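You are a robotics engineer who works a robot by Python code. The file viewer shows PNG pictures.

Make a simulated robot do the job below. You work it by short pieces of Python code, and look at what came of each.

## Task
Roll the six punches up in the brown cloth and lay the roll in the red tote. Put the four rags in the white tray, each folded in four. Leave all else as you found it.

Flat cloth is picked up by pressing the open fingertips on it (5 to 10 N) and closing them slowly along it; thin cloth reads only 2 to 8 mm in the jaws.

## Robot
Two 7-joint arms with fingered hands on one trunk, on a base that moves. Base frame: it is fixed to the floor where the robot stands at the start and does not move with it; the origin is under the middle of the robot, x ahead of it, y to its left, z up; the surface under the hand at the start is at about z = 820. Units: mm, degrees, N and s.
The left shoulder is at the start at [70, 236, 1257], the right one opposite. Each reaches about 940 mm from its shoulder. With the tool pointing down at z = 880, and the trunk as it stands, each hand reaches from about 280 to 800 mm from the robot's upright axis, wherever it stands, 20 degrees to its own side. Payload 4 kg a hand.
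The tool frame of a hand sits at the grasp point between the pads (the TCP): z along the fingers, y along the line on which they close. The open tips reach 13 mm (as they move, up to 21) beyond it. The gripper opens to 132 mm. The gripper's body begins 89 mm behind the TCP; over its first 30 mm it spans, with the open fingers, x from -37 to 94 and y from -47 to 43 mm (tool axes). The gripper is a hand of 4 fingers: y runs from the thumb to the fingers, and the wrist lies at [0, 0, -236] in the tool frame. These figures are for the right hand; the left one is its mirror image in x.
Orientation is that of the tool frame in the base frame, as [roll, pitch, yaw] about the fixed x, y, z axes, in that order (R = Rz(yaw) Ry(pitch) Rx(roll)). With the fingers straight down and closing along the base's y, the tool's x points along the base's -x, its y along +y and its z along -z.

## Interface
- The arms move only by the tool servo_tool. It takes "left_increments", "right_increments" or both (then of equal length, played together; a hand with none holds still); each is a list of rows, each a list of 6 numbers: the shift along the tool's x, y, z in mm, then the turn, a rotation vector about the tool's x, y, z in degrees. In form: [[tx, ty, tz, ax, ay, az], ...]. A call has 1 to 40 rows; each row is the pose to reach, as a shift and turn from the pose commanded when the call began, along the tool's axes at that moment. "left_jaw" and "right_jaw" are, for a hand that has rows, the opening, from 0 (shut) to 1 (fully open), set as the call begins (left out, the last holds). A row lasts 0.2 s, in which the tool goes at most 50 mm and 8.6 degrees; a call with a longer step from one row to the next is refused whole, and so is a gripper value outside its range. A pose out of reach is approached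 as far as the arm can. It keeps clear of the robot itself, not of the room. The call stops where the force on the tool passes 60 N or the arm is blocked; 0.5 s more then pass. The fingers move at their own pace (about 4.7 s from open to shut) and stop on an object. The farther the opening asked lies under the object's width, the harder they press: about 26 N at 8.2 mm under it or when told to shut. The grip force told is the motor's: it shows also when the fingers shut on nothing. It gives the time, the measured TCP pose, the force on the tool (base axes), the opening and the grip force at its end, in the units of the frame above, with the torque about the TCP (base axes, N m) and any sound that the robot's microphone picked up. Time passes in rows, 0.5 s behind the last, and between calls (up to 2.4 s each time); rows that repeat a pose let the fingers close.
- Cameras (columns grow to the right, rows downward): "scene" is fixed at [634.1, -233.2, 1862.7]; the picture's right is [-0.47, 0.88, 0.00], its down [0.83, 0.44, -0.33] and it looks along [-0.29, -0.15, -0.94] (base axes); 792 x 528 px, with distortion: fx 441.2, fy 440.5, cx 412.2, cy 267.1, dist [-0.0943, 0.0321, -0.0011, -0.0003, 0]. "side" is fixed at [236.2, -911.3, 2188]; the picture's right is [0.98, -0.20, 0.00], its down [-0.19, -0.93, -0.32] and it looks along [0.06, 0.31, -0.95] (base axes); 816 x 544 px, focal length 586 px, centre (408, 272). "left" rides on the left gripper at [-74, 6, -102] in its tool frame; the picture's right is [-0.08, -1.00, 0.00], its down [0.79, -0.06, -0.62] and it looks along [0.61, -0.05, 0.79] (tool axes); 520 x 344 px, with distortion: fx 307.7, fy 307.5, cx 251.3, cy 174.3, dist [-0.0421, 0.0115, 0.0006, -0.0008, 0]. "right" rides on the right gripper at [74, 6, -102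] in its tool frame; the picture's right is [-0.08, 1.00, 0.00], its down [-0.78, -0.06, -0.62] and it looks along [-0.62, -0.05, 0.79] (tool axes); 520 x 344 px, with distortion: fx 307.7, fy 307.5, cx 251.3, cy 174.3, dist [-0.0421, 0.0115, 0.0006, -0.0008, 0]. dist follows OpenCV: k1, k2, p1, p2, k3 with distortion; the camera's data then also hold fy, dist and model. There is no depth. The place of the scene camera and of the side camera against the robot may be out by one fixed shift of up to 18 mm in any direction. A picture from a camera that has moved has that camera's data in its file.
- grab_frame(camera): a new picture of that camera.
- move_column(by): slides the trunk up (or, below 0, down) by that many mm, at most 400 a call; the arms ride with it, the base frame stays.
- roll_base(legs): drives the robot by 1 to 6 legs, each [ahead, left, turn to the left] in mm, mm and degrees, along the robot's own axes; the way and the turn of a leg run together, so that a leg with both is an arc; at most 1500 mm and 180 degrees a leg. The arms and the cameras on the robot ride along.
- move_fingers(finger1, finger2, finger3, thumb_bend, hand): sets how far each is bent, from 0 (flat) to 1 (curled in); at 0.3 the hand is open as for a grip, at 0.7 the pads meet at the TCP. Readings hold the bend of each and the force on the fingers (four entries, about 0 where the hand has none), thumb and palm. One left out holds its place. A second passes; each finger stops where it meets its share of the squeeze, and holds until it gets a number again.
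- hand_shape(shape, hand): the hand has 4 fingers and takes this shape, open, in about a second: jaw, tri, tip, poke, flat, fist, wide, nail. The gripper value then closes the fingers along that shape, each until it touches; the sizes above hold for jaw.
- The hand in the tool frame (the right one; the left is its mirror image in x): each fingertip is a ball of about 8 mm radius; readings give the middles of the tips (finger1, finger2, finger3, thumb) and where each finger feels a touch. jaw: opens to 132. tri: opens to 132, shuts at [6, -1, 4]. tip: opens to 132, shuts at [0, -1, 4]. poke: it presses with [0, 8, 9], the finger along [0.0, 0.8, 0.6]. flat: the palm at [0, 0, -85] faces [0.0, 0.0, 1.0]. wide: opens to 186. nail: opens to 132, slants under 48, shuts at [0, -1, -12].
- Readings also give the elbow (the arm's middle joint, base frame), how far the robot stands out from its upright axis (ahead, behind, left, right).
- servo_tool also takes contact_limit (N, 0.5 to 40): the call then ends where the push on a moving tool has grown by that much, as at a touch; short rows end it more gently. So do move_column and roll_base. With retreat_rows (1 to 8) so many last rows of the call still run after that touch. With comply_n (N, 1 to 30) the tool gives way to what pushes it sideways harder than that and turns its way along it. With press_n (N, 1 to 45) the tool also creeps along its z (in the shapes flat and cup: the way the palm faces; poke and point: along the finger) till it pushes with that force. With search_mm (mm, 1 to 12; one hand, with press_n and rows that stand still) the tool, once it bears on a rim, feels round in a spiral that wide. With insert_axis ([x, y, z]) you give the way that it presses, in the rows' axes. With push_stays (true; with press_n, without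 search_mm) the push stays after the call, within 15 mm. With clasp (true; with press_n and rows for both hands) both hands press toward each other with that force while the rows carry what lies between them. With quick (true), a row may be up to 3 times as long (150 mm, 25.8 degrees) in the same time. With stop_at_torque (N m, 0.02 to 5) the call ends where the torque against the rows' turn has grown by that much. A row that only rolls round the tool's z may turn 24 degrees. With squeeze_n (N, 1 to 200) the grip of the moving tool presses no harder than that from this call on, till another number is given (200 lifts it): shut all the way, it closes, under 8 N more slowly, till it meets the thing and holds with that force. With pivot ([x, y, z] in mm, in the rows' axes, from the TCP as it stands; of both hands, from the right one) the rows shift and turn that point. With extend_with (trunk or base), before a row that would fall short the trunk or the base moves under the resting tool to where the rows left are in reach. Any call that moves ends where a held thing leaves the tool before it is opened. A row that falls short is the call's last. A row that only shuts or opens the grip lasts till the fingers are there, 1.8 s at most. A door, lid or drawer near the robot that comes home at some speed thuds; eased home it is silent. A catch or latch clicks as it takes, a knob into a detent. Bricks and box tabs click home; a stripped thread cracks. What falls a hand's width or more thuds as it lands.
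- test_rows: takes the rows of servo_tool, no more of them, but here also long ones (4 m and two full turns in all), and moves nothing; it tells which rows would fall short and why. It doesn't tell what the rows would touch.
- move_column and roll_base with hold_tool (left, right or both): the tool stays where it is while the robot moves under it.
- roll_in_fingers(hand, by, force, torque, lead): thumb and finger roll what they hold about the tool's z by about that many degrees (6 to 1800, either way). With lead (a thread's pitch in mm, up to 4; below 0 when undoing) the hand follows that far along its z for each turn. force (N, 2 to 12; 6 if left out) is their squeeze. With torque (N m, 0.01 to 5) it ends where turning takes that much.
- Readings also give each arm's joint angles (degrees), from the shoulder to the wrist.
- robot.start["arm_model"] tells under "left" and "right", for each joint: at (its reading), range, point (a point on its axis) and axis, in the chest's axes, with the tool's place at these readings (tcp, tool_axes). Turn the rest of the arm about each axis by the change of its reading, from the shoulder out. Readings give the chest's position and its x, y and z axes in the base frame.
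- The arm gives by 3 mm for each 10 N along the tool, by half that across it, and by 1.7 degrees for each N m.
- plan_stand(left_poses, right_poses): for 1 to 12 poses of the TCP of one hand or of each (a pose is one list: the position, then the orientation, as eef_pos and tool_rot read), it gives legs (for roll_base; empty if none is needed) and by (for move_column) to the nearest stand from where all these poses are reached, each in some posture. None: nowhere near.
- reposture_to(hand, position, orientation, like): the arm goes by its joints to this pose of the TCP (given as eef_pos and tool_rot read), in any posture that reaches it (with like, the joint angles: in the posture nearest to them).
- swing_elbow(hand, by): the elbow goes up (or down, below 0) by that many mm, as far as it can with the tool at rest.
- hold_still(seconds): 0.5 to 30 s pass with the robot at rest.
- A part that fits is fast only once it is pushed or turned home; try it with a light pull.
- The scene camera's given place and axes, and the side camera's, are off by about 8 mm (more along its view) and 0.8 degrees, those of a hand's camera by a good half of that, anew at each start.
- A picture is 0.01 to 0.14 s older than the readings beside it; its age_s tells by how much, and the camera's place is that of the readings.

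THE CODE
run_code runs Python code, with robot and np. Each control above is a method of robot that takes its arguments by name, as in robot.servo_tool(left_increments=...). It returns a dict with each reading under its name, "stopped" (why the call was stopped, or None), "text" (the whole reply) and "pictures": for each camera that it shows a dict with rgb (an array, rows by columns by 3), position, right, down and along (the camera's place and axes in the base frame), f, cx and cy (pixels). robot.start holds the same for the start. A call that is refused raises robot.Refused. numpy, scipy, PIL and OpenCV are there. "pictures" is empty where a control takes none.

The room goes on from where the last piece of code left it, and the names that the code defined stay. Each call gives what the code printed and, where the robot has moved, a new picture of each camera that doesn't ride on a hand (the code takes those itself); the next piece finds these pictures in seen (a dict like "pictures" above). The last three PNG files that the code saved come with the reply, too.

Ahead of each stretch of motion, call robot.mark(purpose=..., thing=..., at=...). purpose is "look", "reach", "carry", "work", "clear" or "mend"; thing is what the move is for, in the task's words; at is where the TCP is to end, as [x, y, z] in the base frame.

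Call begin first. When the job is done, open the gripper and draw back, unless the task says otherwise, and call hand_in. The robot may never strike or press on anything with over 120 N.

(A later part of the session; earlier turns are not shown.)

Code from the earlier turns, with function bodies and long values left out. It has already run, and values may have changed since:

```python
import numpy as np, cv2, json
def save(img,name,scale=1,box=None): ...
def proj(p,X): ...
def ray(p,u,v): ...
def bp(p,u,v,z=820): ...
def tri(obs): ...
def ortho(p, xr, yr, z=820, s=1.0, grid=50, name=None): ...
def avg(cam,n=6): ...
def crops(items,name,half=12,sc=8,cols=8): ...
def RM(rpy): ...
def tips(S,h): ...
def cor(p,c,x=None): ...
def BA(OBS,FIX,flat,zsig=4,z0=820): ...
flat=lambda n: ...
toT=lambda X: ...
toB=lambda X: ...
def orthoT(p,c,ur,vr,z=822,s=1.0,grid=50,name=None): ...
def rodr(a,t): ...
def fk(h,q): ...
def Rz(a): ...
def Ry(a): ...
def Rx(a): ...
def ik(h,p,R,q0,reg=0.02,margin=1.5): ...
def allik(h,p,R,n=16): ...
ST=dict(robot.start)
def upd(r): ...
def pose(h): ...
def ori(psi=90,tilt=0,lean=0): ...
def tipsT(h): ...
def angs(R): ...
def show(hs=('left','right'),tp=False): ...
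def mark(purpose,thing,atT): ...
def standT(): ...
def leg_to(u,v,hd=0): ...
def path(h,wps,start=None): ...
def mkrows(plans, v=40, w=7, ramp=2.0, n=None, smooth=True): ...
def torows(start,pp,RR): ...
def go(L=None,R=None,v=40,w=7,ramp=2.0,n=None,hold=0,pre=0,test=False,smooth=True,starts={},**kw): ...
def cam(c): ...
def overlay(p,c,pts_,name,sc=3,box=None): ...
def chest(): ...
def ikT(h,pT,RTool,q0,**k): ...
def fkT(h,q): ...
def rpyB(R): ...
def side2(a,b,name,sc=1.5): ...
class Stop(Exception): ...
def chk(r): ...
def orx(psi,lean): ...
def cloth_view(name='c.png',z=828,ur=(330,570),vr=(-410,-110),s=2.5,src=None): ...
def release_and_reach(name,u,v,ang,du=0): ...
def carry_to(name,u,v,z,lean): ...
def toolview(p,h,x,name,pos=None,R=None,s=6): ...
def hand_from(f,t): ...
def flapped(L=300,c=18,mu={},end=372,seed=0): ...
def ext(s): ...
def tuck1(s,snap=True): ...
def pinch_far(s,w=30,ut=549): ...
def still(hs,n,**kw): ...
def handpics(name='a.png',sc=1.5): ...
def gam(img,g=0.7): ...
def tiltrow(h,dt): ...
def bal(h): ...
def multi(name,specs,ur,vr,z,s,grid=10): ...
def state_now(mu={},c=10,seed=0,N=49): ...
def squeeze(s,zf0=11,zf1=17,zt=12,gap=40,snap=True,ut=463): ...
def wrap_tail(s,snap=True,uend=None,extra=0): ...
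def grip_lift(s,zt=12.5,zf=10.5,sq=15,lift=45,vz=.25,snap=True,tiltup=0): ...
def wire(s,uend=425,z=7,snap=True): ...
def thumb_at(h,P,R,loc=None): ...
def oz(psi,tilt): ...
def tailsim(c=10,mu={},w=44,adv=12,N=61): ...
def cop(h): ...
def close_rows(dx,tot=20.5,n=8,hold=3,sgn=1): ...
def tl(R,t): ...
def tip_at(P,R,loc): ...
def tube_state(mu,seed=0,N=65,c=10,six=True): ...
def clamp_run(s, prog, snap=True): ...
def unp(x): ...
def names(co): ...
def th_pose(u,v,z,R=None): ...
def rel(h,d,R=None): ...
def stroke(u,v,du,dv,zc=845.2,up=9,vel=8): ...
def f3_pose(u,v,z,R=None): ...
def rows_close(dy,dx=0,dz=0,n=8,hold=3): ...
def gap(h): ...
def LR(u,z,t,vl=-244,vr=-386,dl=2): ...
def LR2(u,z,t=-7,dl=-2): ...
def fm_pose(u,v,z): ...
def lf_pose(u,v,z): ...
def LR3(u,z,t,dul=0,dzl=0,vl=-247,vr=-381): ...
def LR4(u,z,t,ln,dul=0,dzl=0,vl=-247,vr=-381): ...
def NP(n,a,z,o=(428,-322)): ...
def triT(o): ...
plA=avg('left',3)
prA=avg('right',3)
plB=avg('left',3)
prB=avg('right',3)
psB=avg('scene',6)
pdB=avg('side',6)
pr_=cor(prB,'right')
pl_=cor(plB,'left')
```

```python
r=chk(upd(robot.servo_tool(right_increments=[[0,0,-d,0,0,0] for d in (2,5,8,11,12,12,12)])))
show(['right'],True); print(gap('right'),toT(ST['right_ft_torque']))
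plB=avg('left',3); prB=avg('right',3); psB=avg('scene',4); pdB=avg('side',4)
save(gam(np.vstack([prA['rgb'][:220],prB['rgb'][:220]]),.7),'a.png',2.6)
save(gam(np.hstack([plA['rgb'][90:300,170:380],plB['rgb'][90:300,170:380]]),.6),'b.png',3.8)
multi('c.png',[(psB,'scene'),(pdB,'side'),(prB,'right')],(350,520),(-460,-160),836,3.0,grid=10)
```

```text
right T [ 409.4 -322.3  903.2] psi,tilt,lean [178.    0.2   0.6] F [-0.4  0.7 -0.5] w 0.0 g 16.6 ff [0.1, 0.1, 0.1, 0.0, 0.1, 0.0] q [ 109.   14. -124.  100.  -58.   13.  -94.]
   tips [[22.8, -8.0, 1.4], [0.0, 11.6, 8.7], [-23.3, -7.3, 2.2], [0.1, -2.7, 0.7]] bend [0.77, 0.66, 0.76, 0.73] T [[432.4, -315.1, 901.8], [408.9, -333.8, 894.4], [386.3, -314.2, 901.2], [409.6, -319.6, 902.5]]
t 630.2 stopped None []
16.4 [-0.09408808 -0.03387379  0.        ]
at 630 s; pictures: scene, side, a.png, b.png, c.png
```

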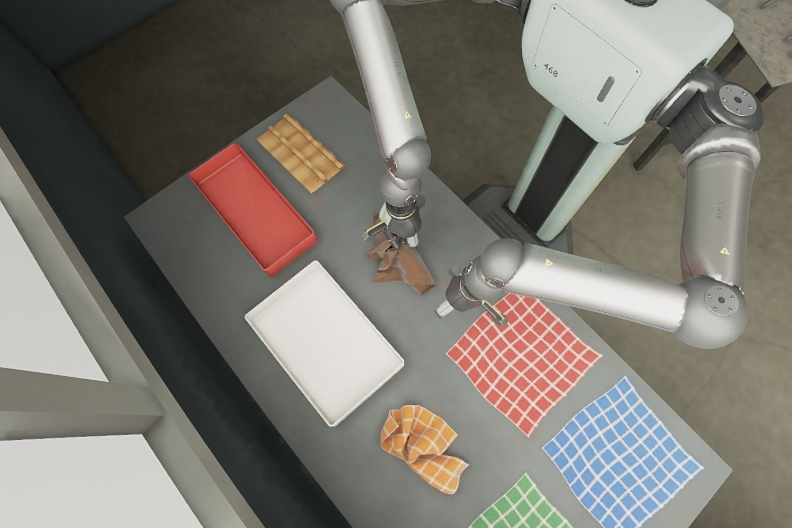

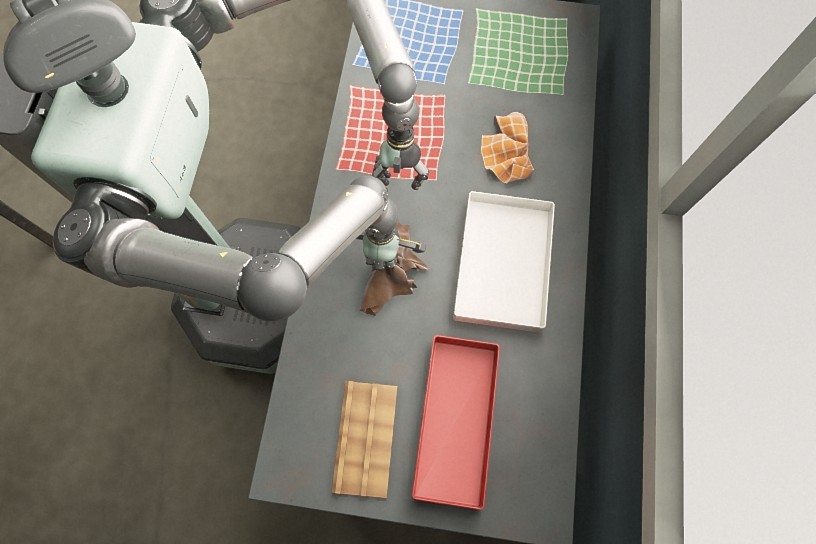

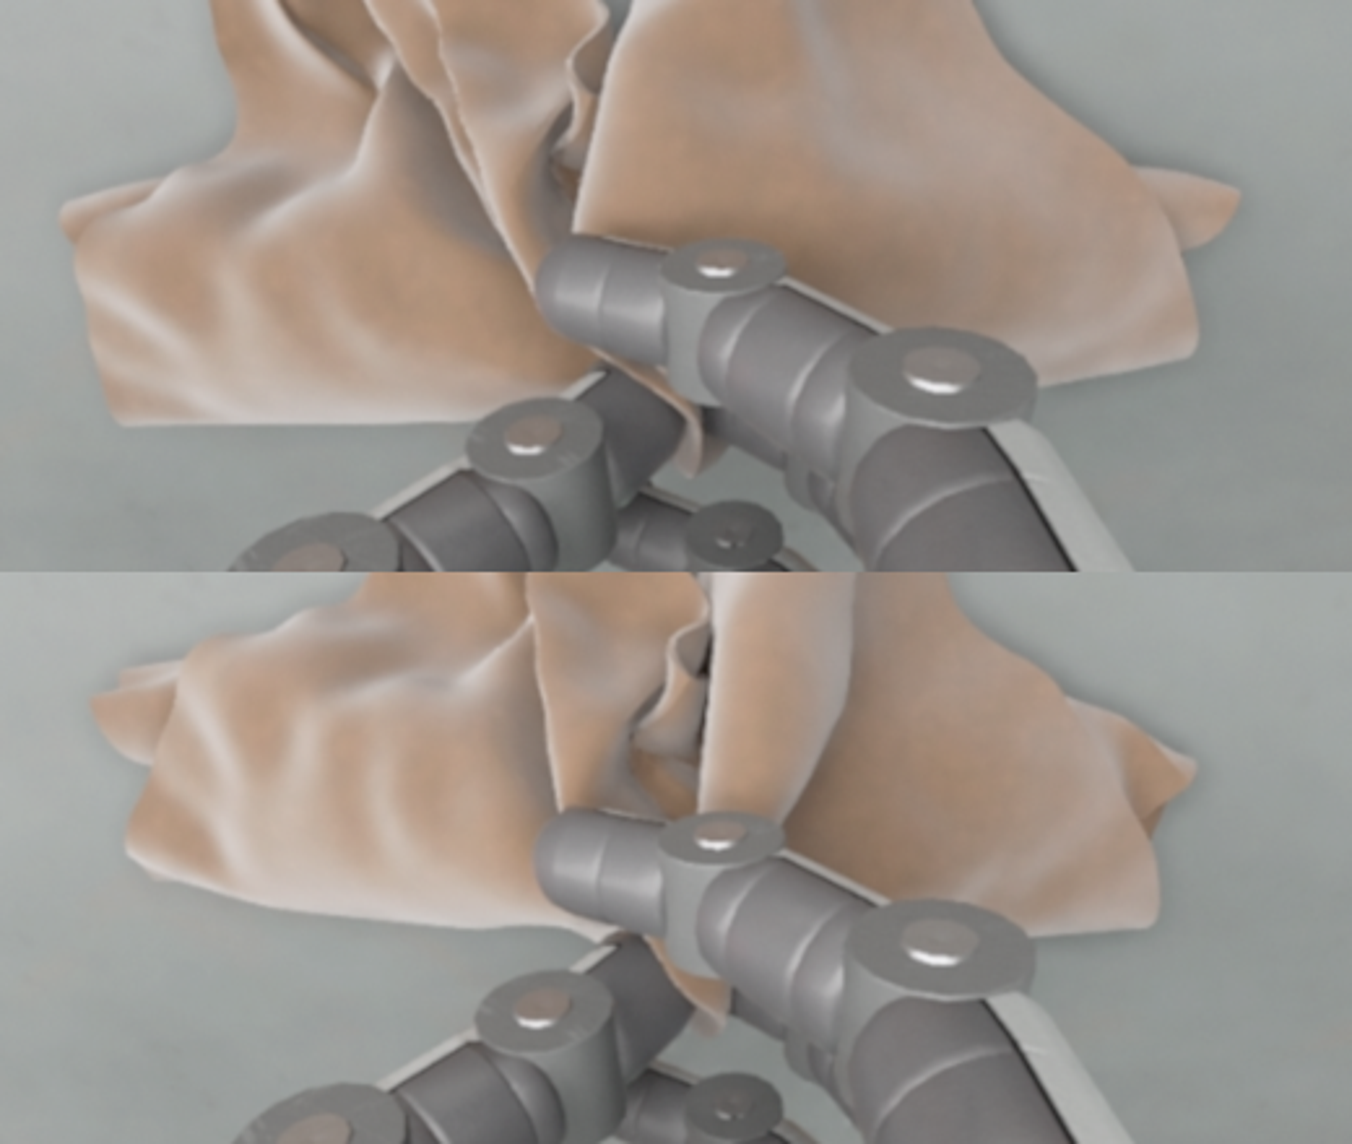

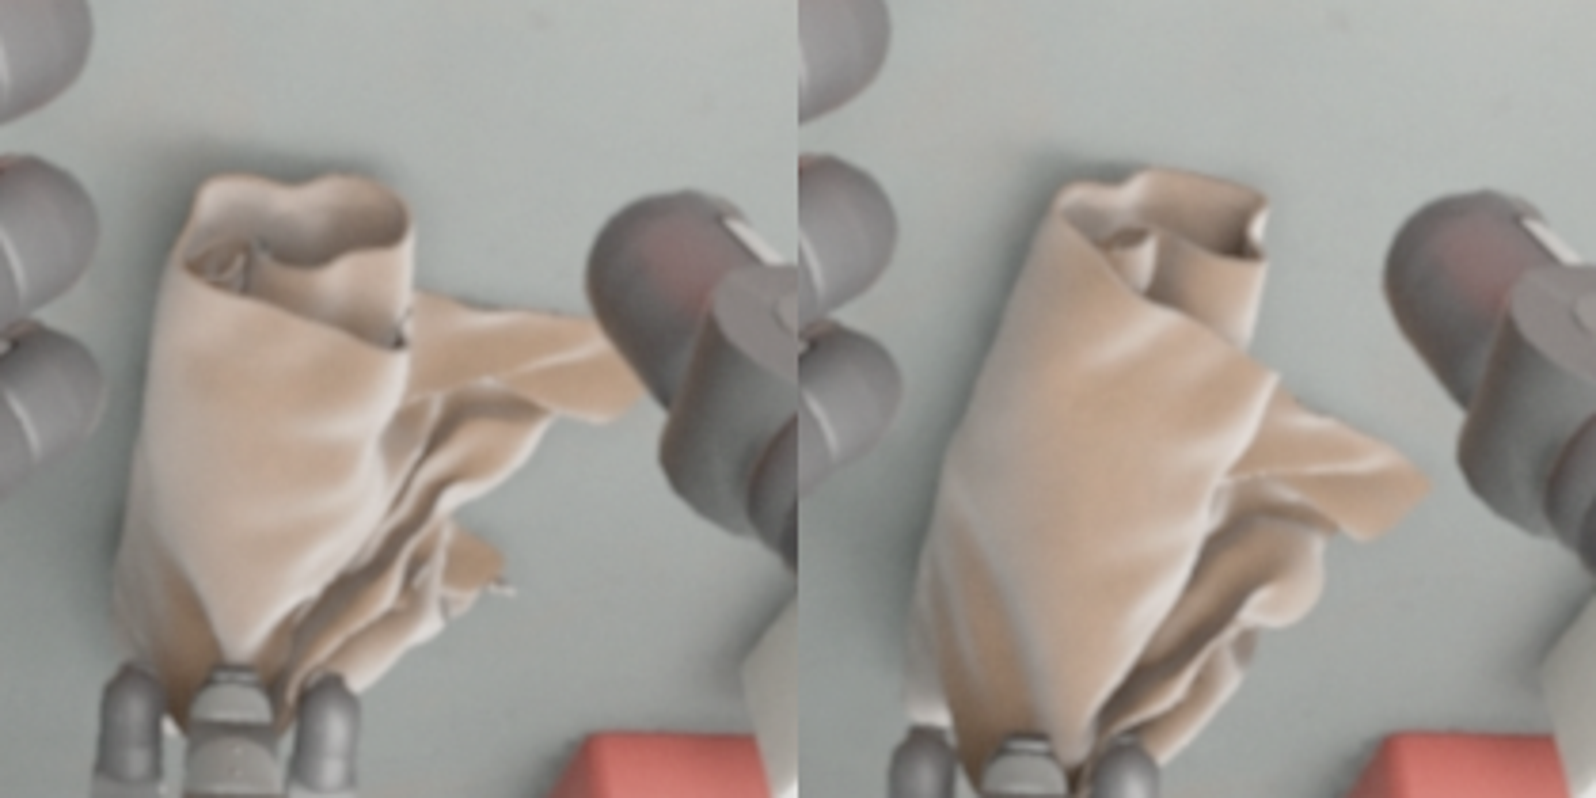

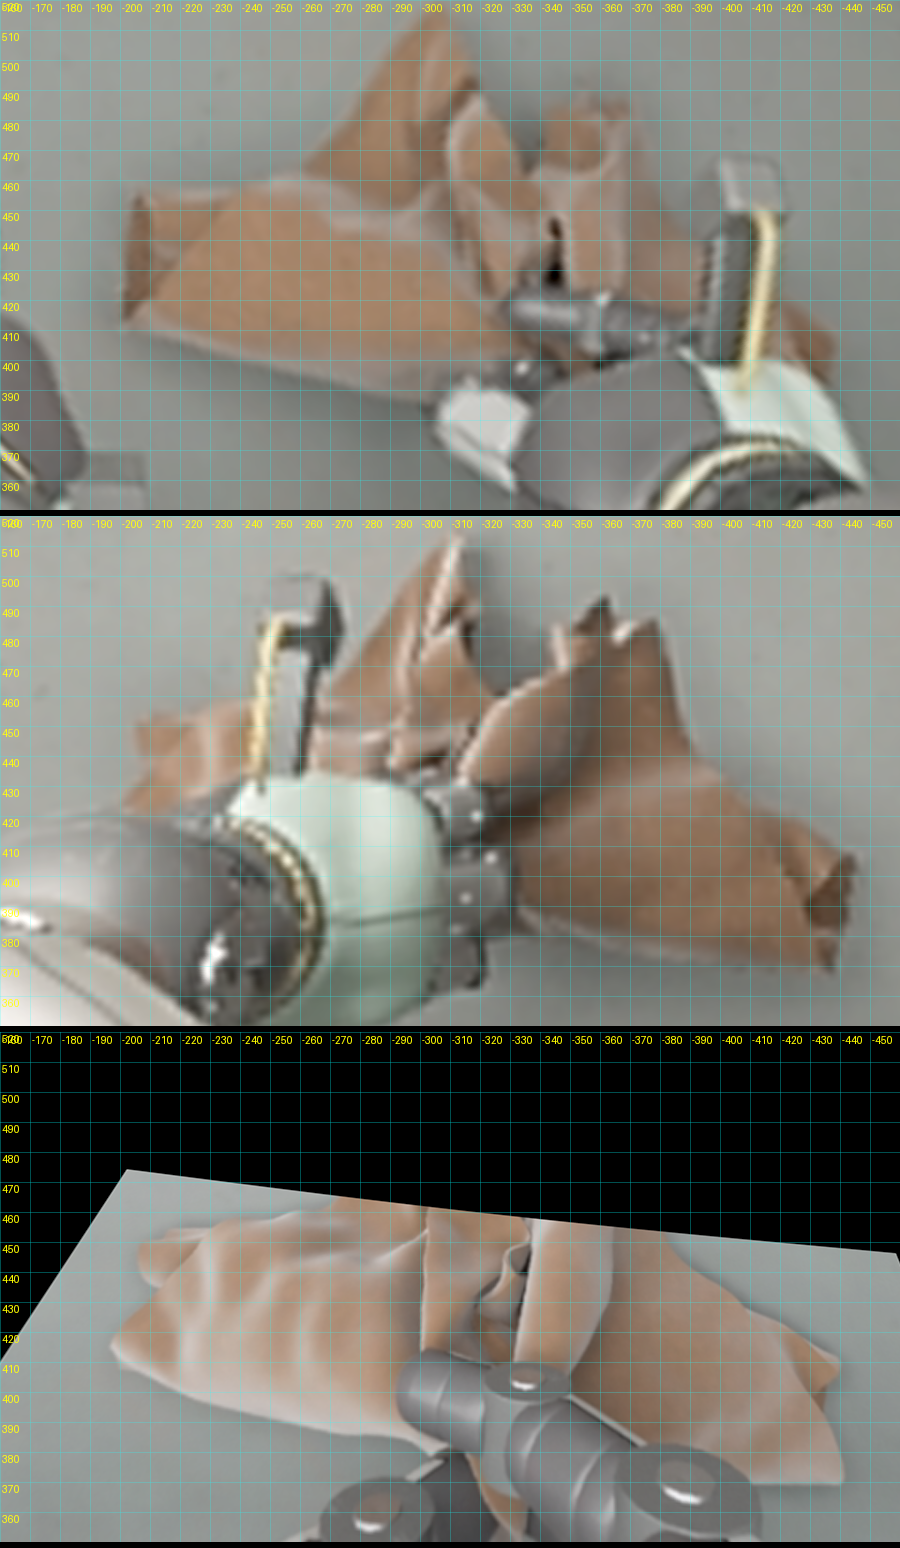

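```python
mark('mend','roll of punches',(420,-323,868))
r=chk(go(R=[((414,-323,885),oz(174,0)),((421,-324,868),oz(170,0))],v=8))
r=chk(go(R=[((422,-324,865),oz(170,0))],n=7,right_jaw=0.42))
wp=[((421,-324,885),oz(166,0)),((418,-323,900),oz(125,0)),((414,-322,895),oz(80,0))]
r=chk(go(R=wp,v=20))
show(['right'],True)
plB=avg('left',6); prB=avg('right',4); pdB=avg('side',6); psB=avg('scene',6)
handpics('a.png',1.6)
save(gam(plB['rgb'],.6),'b.png',6,box=(170,100,380,300))
multi('c.png',[(psB,'scene'),(pdB,'side'),(prB,'right')],(350,530),(-460,-160),828,3.0,grid=10)
```

```text
right T [ 414.4 -321.8  894.9] psi,tilt,lean [79.9 -0.1 -0.2] F [-0.   0.7  0.6] w 54.4 g 0.2 ff [0.0, 0.0, 0.0, 0.0, 0.1, 0.0] q [  98.   17. -111.   95.  -71.    6.   -2.]
   tips [[22.5, 35.5, 5.9], [0.0, 36.0, 5.2], [-23.1, 35.0, 6.0], [-0.1, -36.9, 4.4]] bend [0.53, 0.53, 0.54, 0.53] T [[375.5, -337.7, 889.0], [379.0, -315.5, 889.6], [384.0, -292.9, 888.8], [450.7, -328.1, 890.6]]
t 638.3 stopped None []
at 638 s; pictures: scene, side, a.png, b.png, c.png
```

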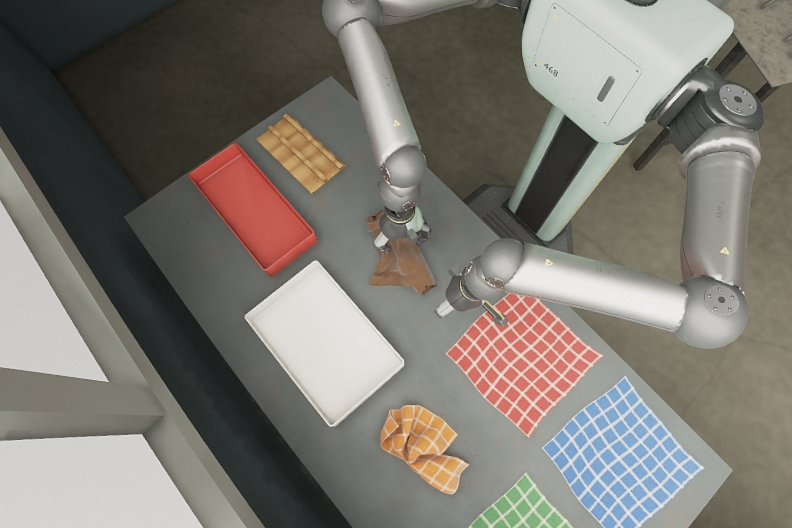

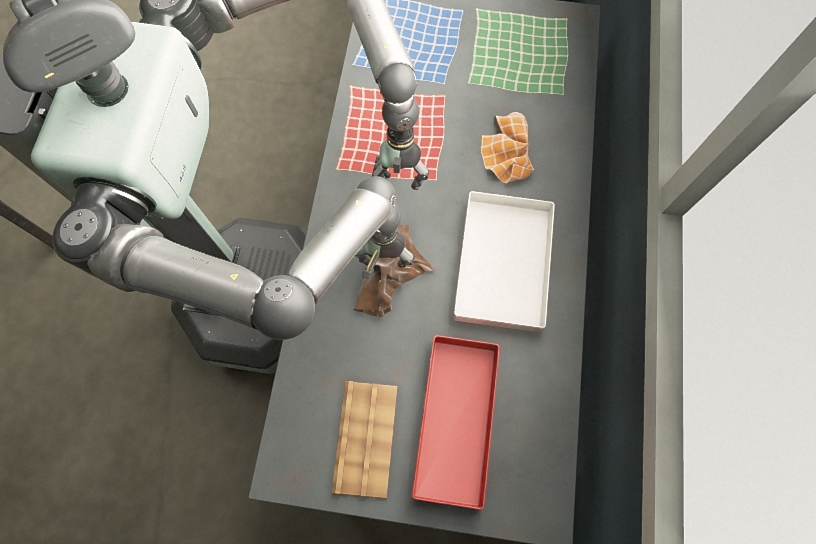

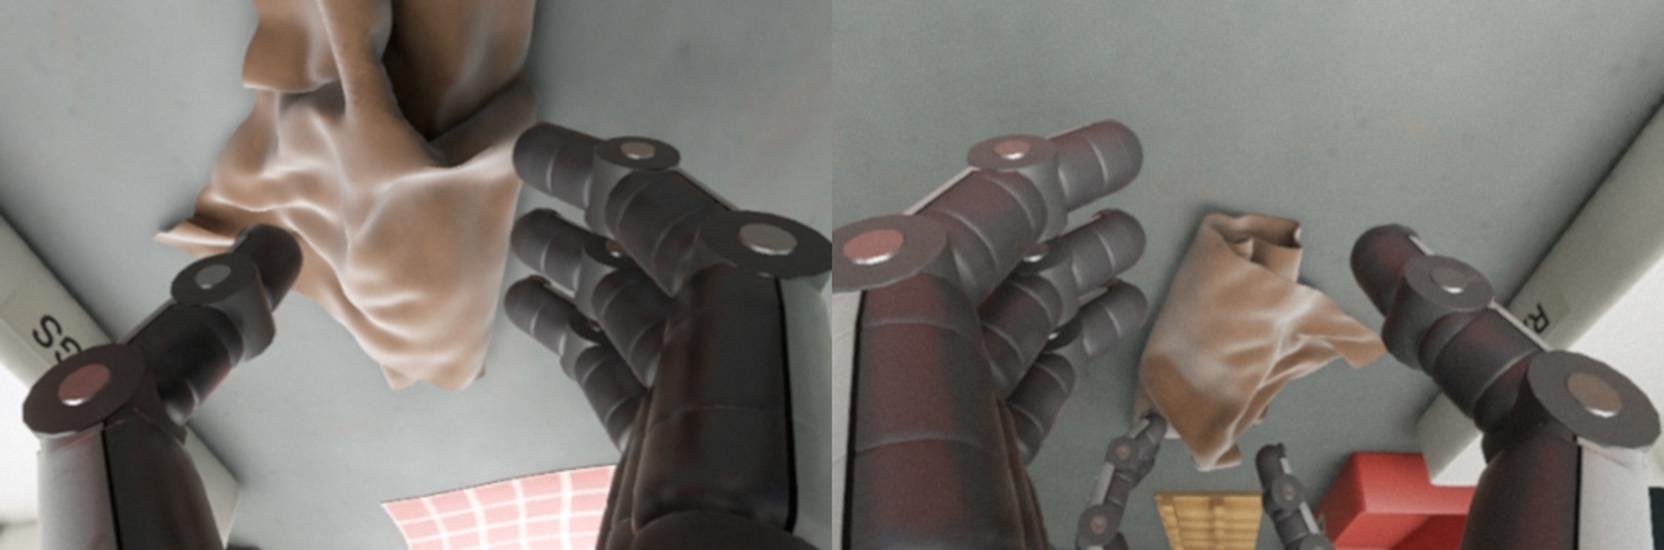

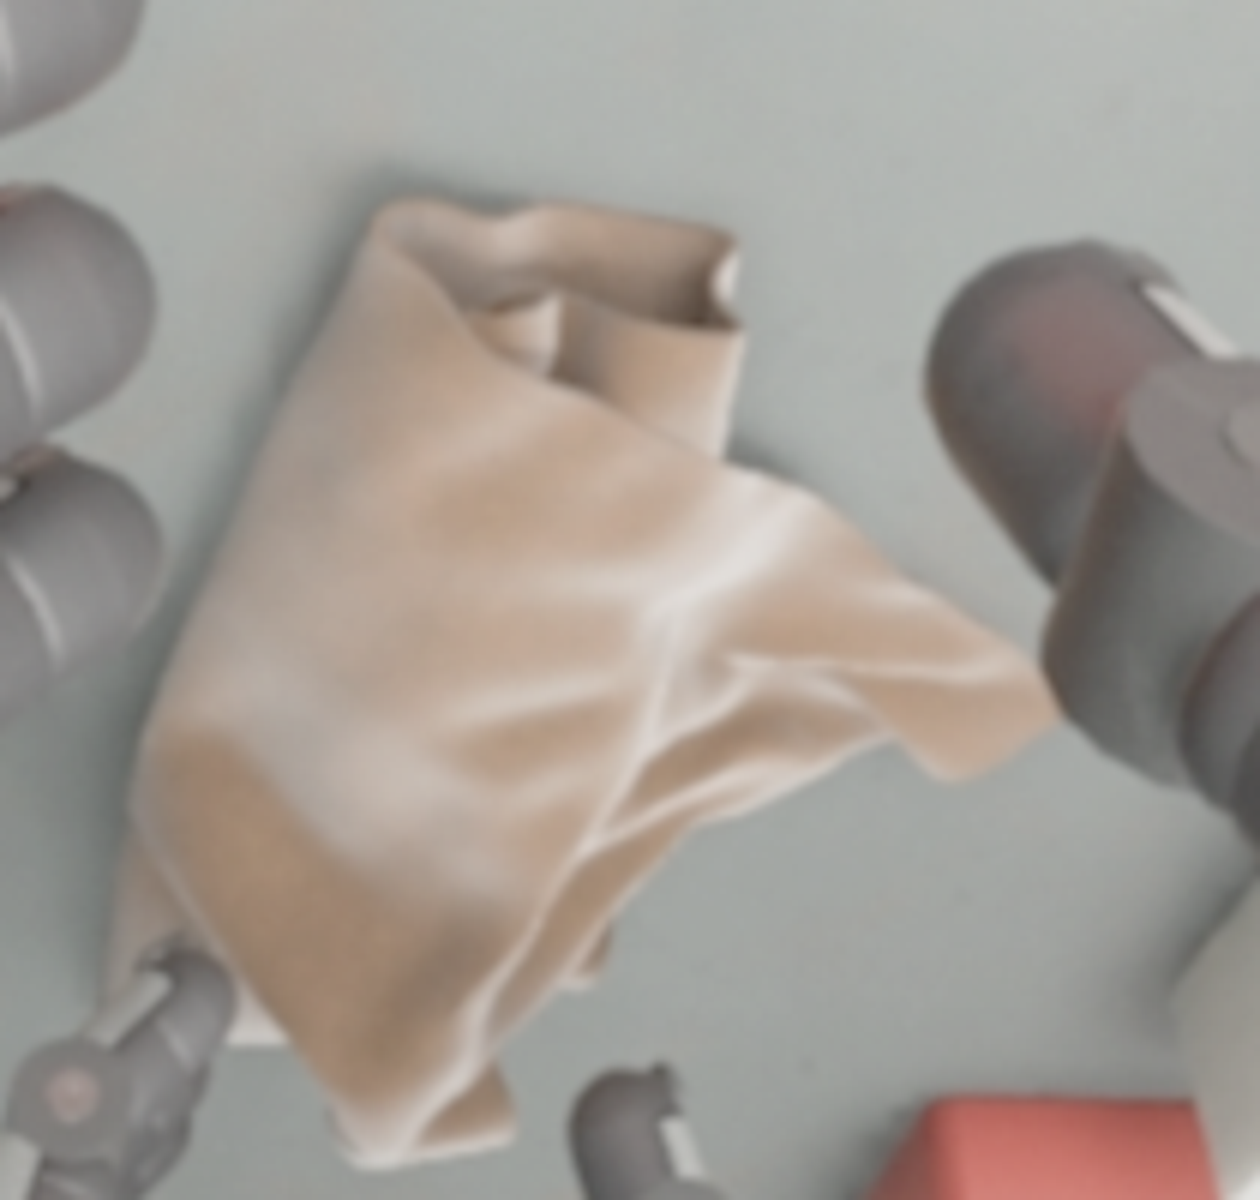

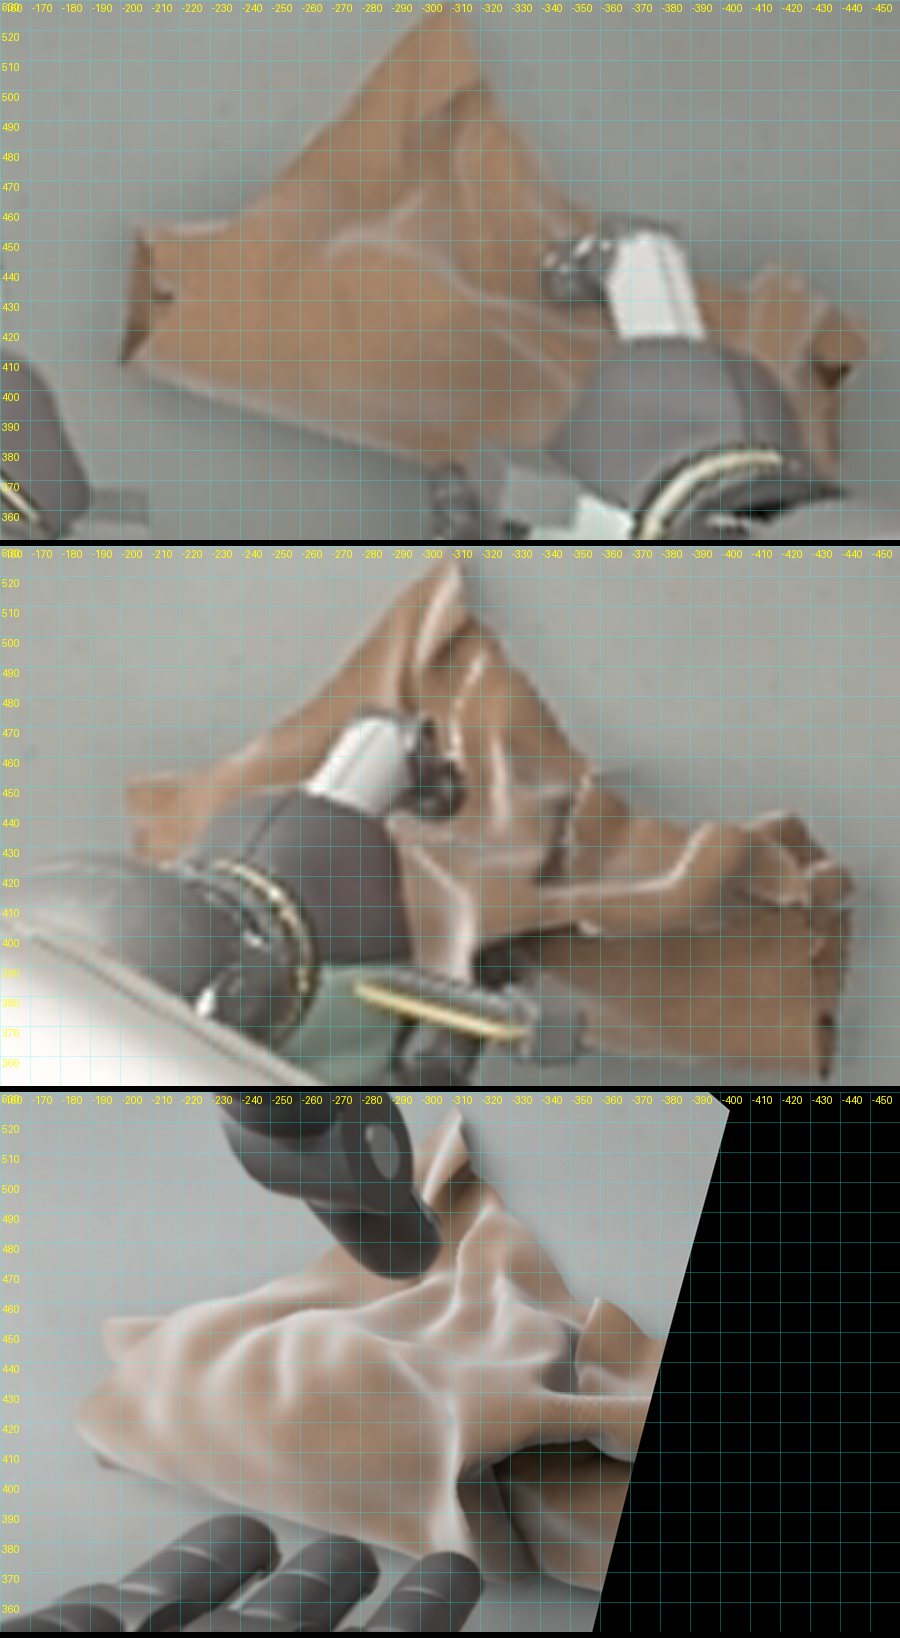

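```python
mark('mend','brown cloth',(440,-425,895))
wp=[((416,-335,925),oz(85,0)),((432,-390,928),oz(125,0)),((442,-425,900),tl(oz(168,0),10))]
r=chk(go(R=wp,v=30,right_jaw=0.33))
show(['right'],True)
plB=avg('left',6); prB2=avg('right',6); pdB=avg('side',6); psB=avg('scene',8)
save(gam(prB2['rgb'],.65),'a.png',3)
save(gam(psB['rgb'],.6),'b.png',10,box=(350,195,455,310))
save(gam(plB['rgb'],.6),'c.png',6,box=(170,110,380,320))
```

```text
right T [ 441.9 -425.3  899.6] psi,tilt,lean [167.9  10.    0.2] F [0.  0.8 0.8] w 44.9 g 0.1 ff [0.0, 0.0, 0.0, 0.1, 0.1, 0.1] q [ 106.   22. -126.   86.  -65.   26. -106.]
   tips [[23.1, 30.1, 4.5], [0.6, 29.8, 5.6], [-23.6, 29.9, 4.4], [0.0, -31.9, 3.3]] bend [0.57, 0.56, 0.57, 0.56] T [[457.2, -459.5, 892.2], [435.4, -454.5, 895.0], [412.2, -449.6, 900.3], [447.9, -394.0, 895.3]]
t 641.9 stopped None []
at 642 s; pictures: scene, side, a.png, b.png, c.png
```

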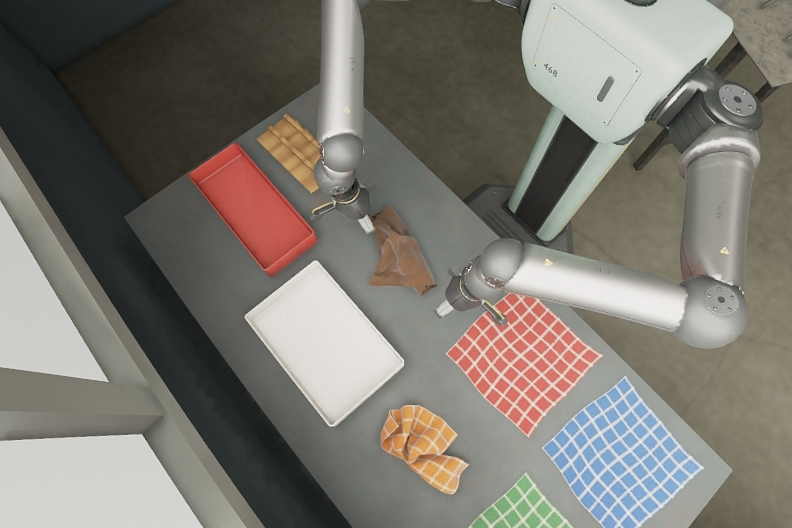

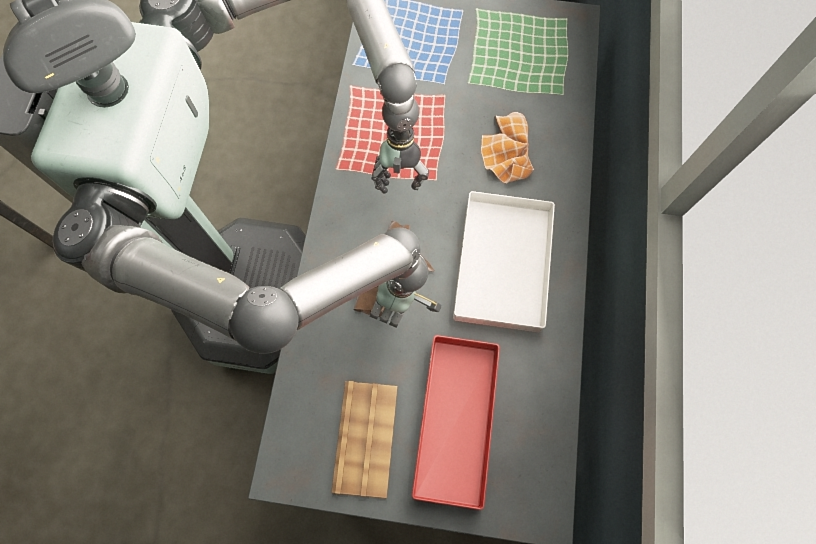

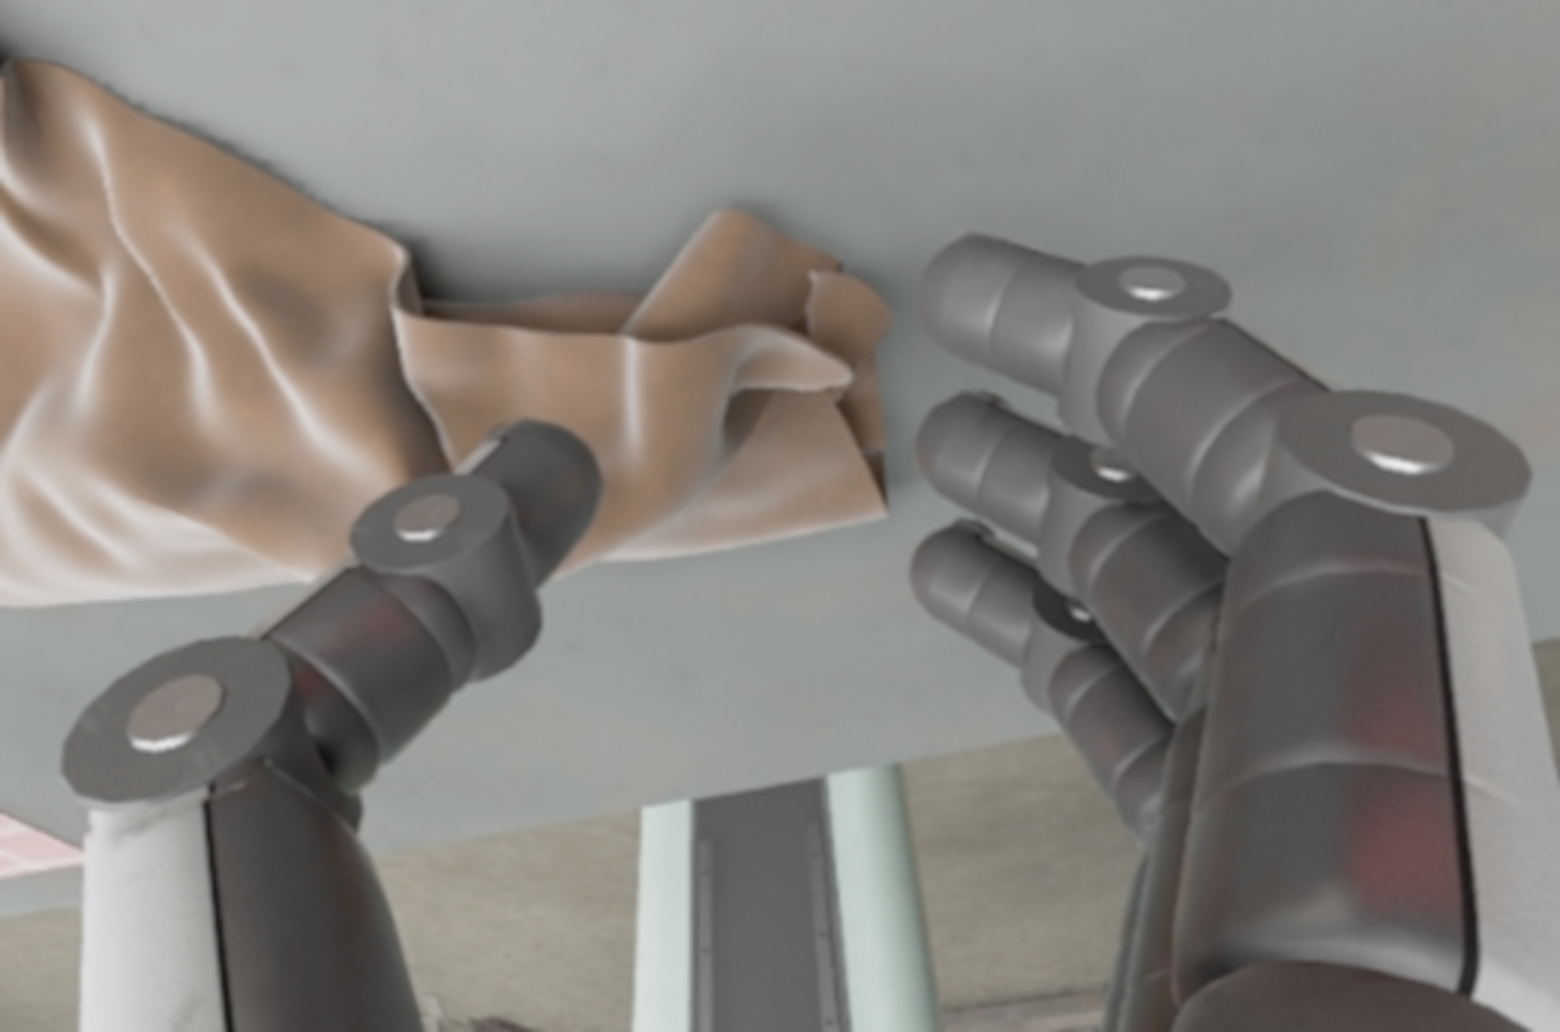

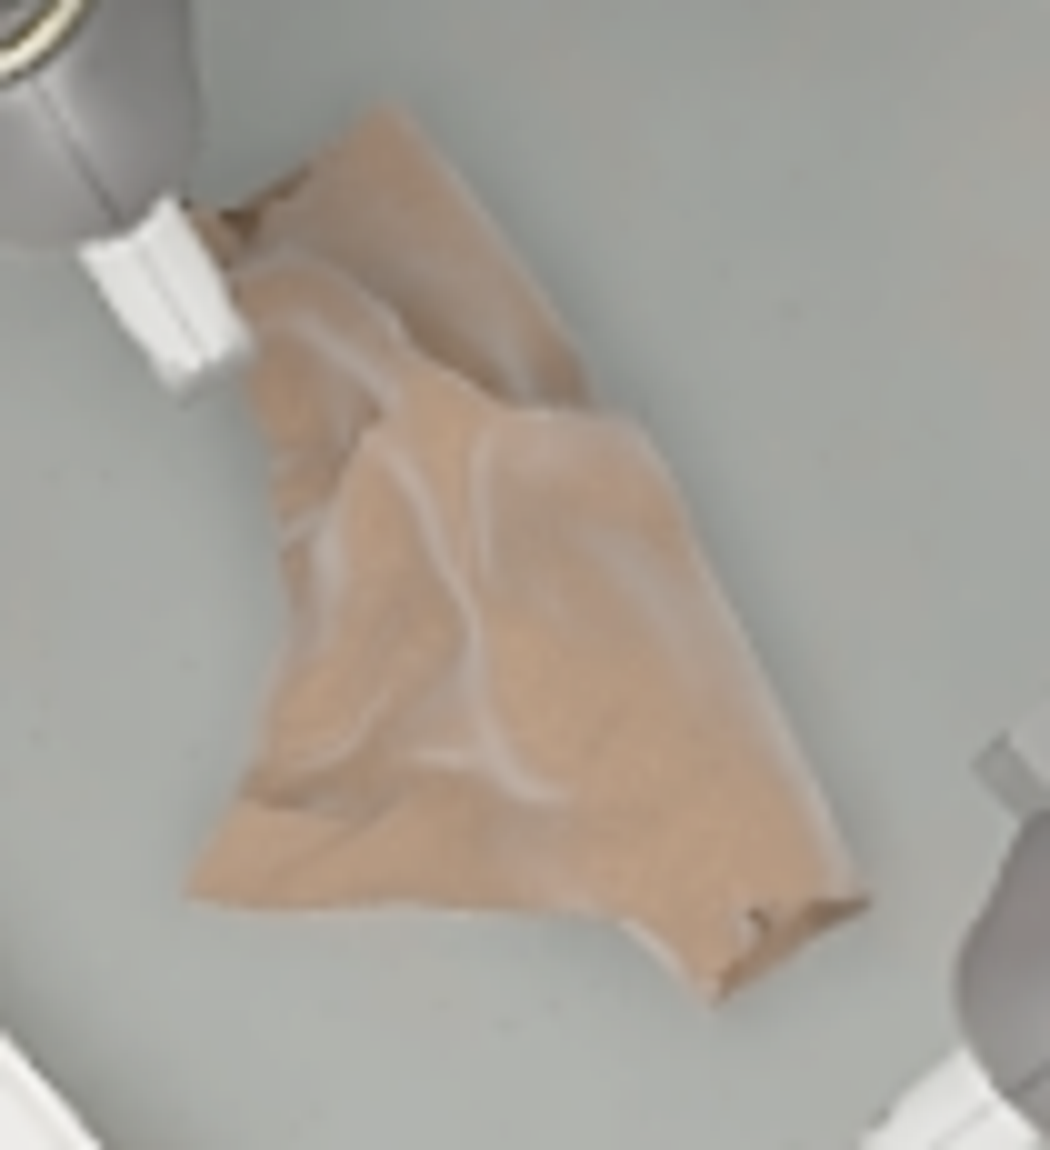

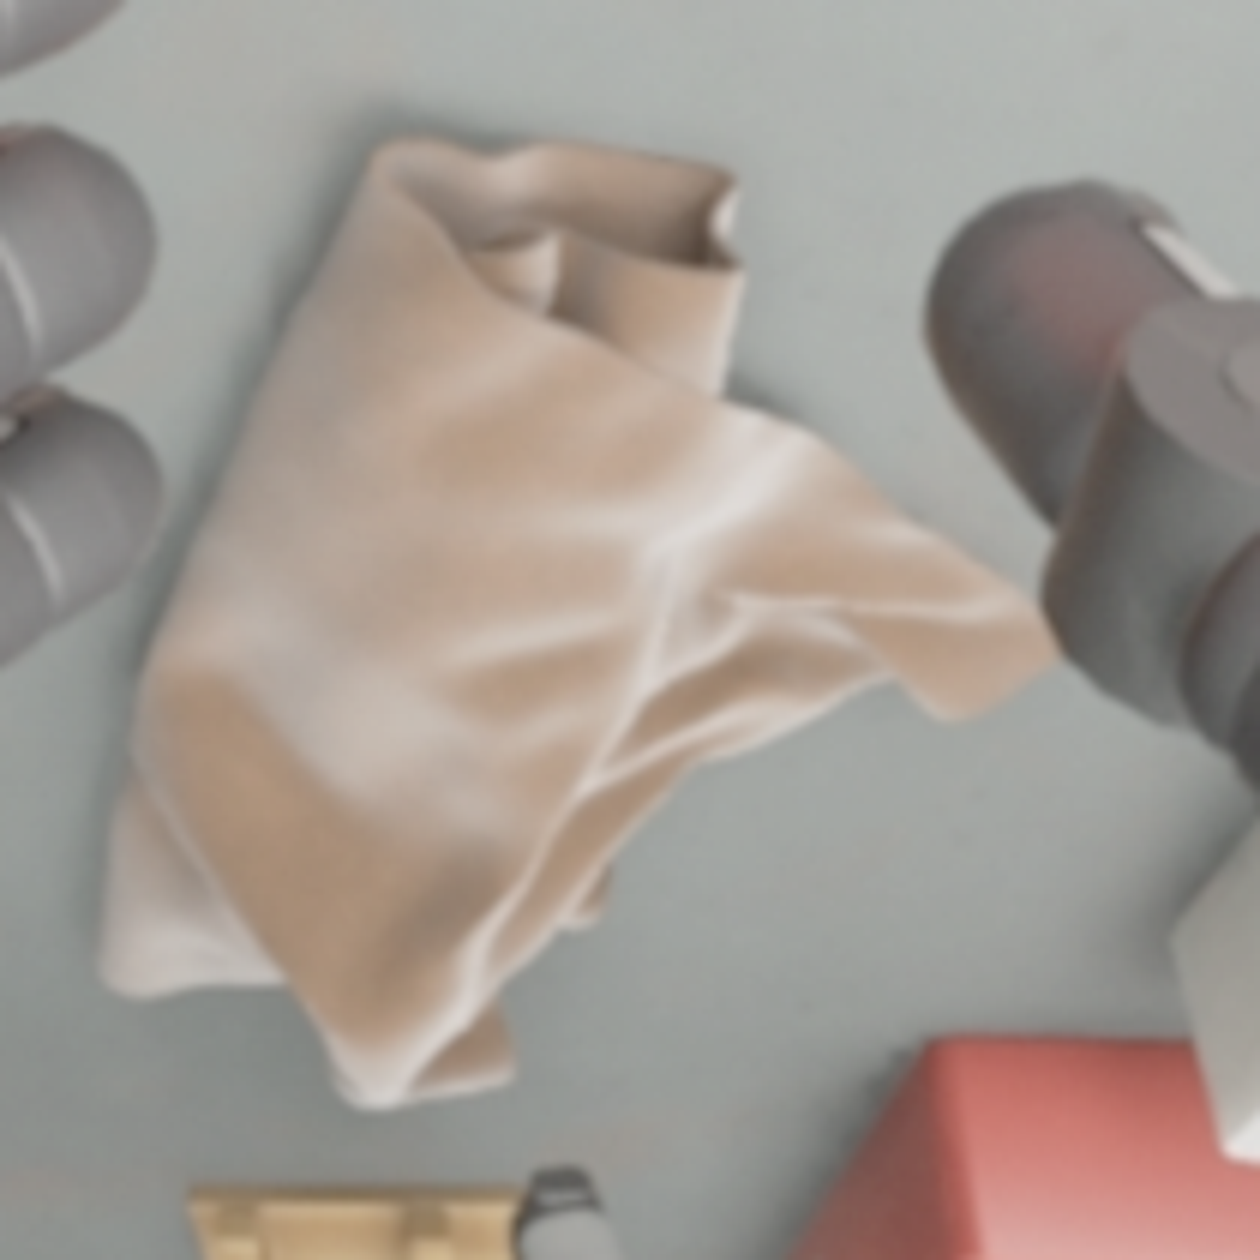

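```python
pr2=cor(prB2,'right'); pl_=cor(plB,'left'); ps_=cor(psB,'scene'); pr1=cor(prB,'right')
print('fold',triT([(pr2,750/3,326/3),(pl_,170+512/6,110+1070/6)]))
print('notch',triT([(pr2,403/3,312/3),(ps_,350+290/10,195+540/10)]))
print('notch2',triT([(pr2,403/3,312/3),(pr1,246/1.6,82/1.6)]))
print('low',triT([(pr2,730/3,210/3),(pl_,170+600/6,110+915/6)]))
for nm,(x,y) in {'corner':(850,378),'fold':(750,326),'edge':(630,337),'edgeL':(500,325),'ridge':(640,535),'sidefold':(735,390),'low':(730,210),'endR':(888,320)}.items():
    print(nm,[toT(bp(pr2,x/3,y/3,z)).round(0).tolist() for z in (825,845,860,875,885)])
# epipolar: project corner ray into left cam
for z in (845,860,875,885):
    X=bp(pr2,750/3,326/3,z); q=proj(pl_,X); print(z,(q-np.array([170,110]))*6)
```

```text
fold (array([ 439.7, -424.6,  856.1]), array([2.2, 2.2]))
notch (array([ 451.2, -359.2,  837.7]), array([2.8, 2.8]))
notch2 (array([ 453.1, -363.9,  846.3]), array([0.6, 0.6]))
low (array([ 452.4, -421.8,  826.1]), array([8.7, 8.7]))
corner [[395.0, -438.0, 825.0], [411.0, -439.0, 845.0], [424.0, -439.0, 860.0], [436.0, -440.0, 875.0], [444.0, -441.0, 885.0]]
fold [[415.0, -420.0, 825.0], [429.0, -423.0, 845.0], [440.0, -426.0, 860.0], [450.0, -428.0, 875.0], [457.0, -430.0, 885.0]]
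edge [[421.0, -395.0, 825.0], [434.0, -401.0, 845.0], [444.0, -406.0, 860.0], [454.0, -410.0, 875.0], [461.0, -414.0, 885.0]]
edgeL [[432.0, -370.0, 825.0], [444.0, -379.0, 845.0], [453.0, -386.0, 860.0], [462.0, -393.0, 875.0], [468.0, -398.0, 885.0]]
ridge [[360.0, -373.0, 825.0], [381.0, -382.0, 845.0], [396.0, -389.0, 860.0], [412.0, -396.0, 875.0], [422.0, -400.0, 885.0]]
sidefold [[400.0, -412.0, 825.0], [415.0, -416.0, 845.0], [427.0, -419.0, 860.0], [439.0, -422.0, 875.0], [447.0, -424.0, 885.0]]
low [[442.0, -424.0, 825.0], [453.0, -427.0, 845.0], [461.0, -429.0, 860.0], [469.0, -431.0, 875.0], [475.0, -432.0, 885.0]]
endR [[408.0, -449.0, 825.0], [423.0, -448.0, 845.0], [434.0, -448.0, 860.0], [445.0, -448.0, 875.0], [452.0, -448.0, 885.0]]
845 [ 453.72473016 1018.71870126]
860 [ 502.90338296 1097.07299778]
875 [ 554.01733361 1178.40095313]
885 [ 589.21112    1234.33752032]
at 642 s; pictures: none, as the robot has not moved
```

```python
Rr=tl(oz(170,0),15)
P=tip_at((433,-426,857),Rr,(0,0,4.6))
mark('reach','brown cloth',P)
r=chk(go(R=[(P,Rr)],v=8))
show(['right'],True)
p1=avg('right',3)
r=chk(still(['right'],9,right_jaw=0,squeeze_n=10))
show(['right'],True); print(gap('right'))
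p2=avg('right',3)
mark('work','brown cloth',(455,-428,885))
r=chk(go(R=[((452,-428,884),Rr)],v=8,hold=1))
show(['right'],True); print(gap('right'))
p3=avg('right',3)
save(gam(np.vstack([p1['rgb'][:240],p2['rgb'][:240],p3['rgb'][:240]]),.65),'a.png',2)
```

```text
right T [ 434.3 -426.1  861.9] psi,tilt,lean [169.7  15.1   0.1] F [-0.2  1.1  0.9] w 44.9 g 0.0 ff [0.0, 0.0, 0.0, 0.0, 0.0, 0.0] q [ 101.   18. -129.   79.  -65.   30. -111.]
   tips [[23.1, 30.1, 4.5], [0.6, 29.8, 5.6], [-23.6, 29.9, 4.4], [0.0, -31.9, 3.3]] bend [0.57, 0.56, 0.57, 0.56] T [[449.9, -459.8, 853.0], [428.3, -455.5, 857.7], [405.6, -451.3, 865.1], [438.9, -394.7, 857.3]]
t 643.5 stopped None []
right T [ 434.5 -425.9  862. ] psi,tilt,lean [169.7  15.1   0.1] F [-0.3  1.1  0.9] w 0.0 g 10.5 ff [0.0, 0.0, 0.1, 0.0, 0.0, 0.0] q [ 101.   18. -129.   79.  -65.   30. -111.]
   tips [[23.0, -4.6, 2.6], [0.4, 7.0, 7.6], [-22.5, -4.7, 2.8], [0.8, -5.5, 4.5]] bend [0.75, 0.7, 0.75, 0.7] T [[456.4, -425.5, 853.4], [431.6, -432.9, 854.9], [413.2, -417.3, 864.9], [435.0, -420.6, 857.2]]
t 648.3 stopped None []
12.9
right T [ 451.8 -427.5  883.4] psi,tilt,lean [170.3  15.1  -0.1] F [-0.3  0.8  0.8] w 0.0 g 2.9 ff [0.0, 0.0, 0.0, 0.0, 0.1, 0.1] q [ 103.   16. -130.   75.  -66.   33. -114.]
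   tips [[22.8, 3.6, 5.3], [0.2, 7.0, 5.4], [-23.0, 4.4, 5.3], [0.4, -7.2, 4.1]] bend [0.72, 0.7, 0.72, 0.7] T [[471.6, -434.9, 872.6], [449.5, -434.5, 878.5], [427.8, -428.0, 884.4], [452.3, -420.5, 879.0]]
t 650.2 stopped None []
14.3
at 652 s; pictures: scene, side, a.png
```

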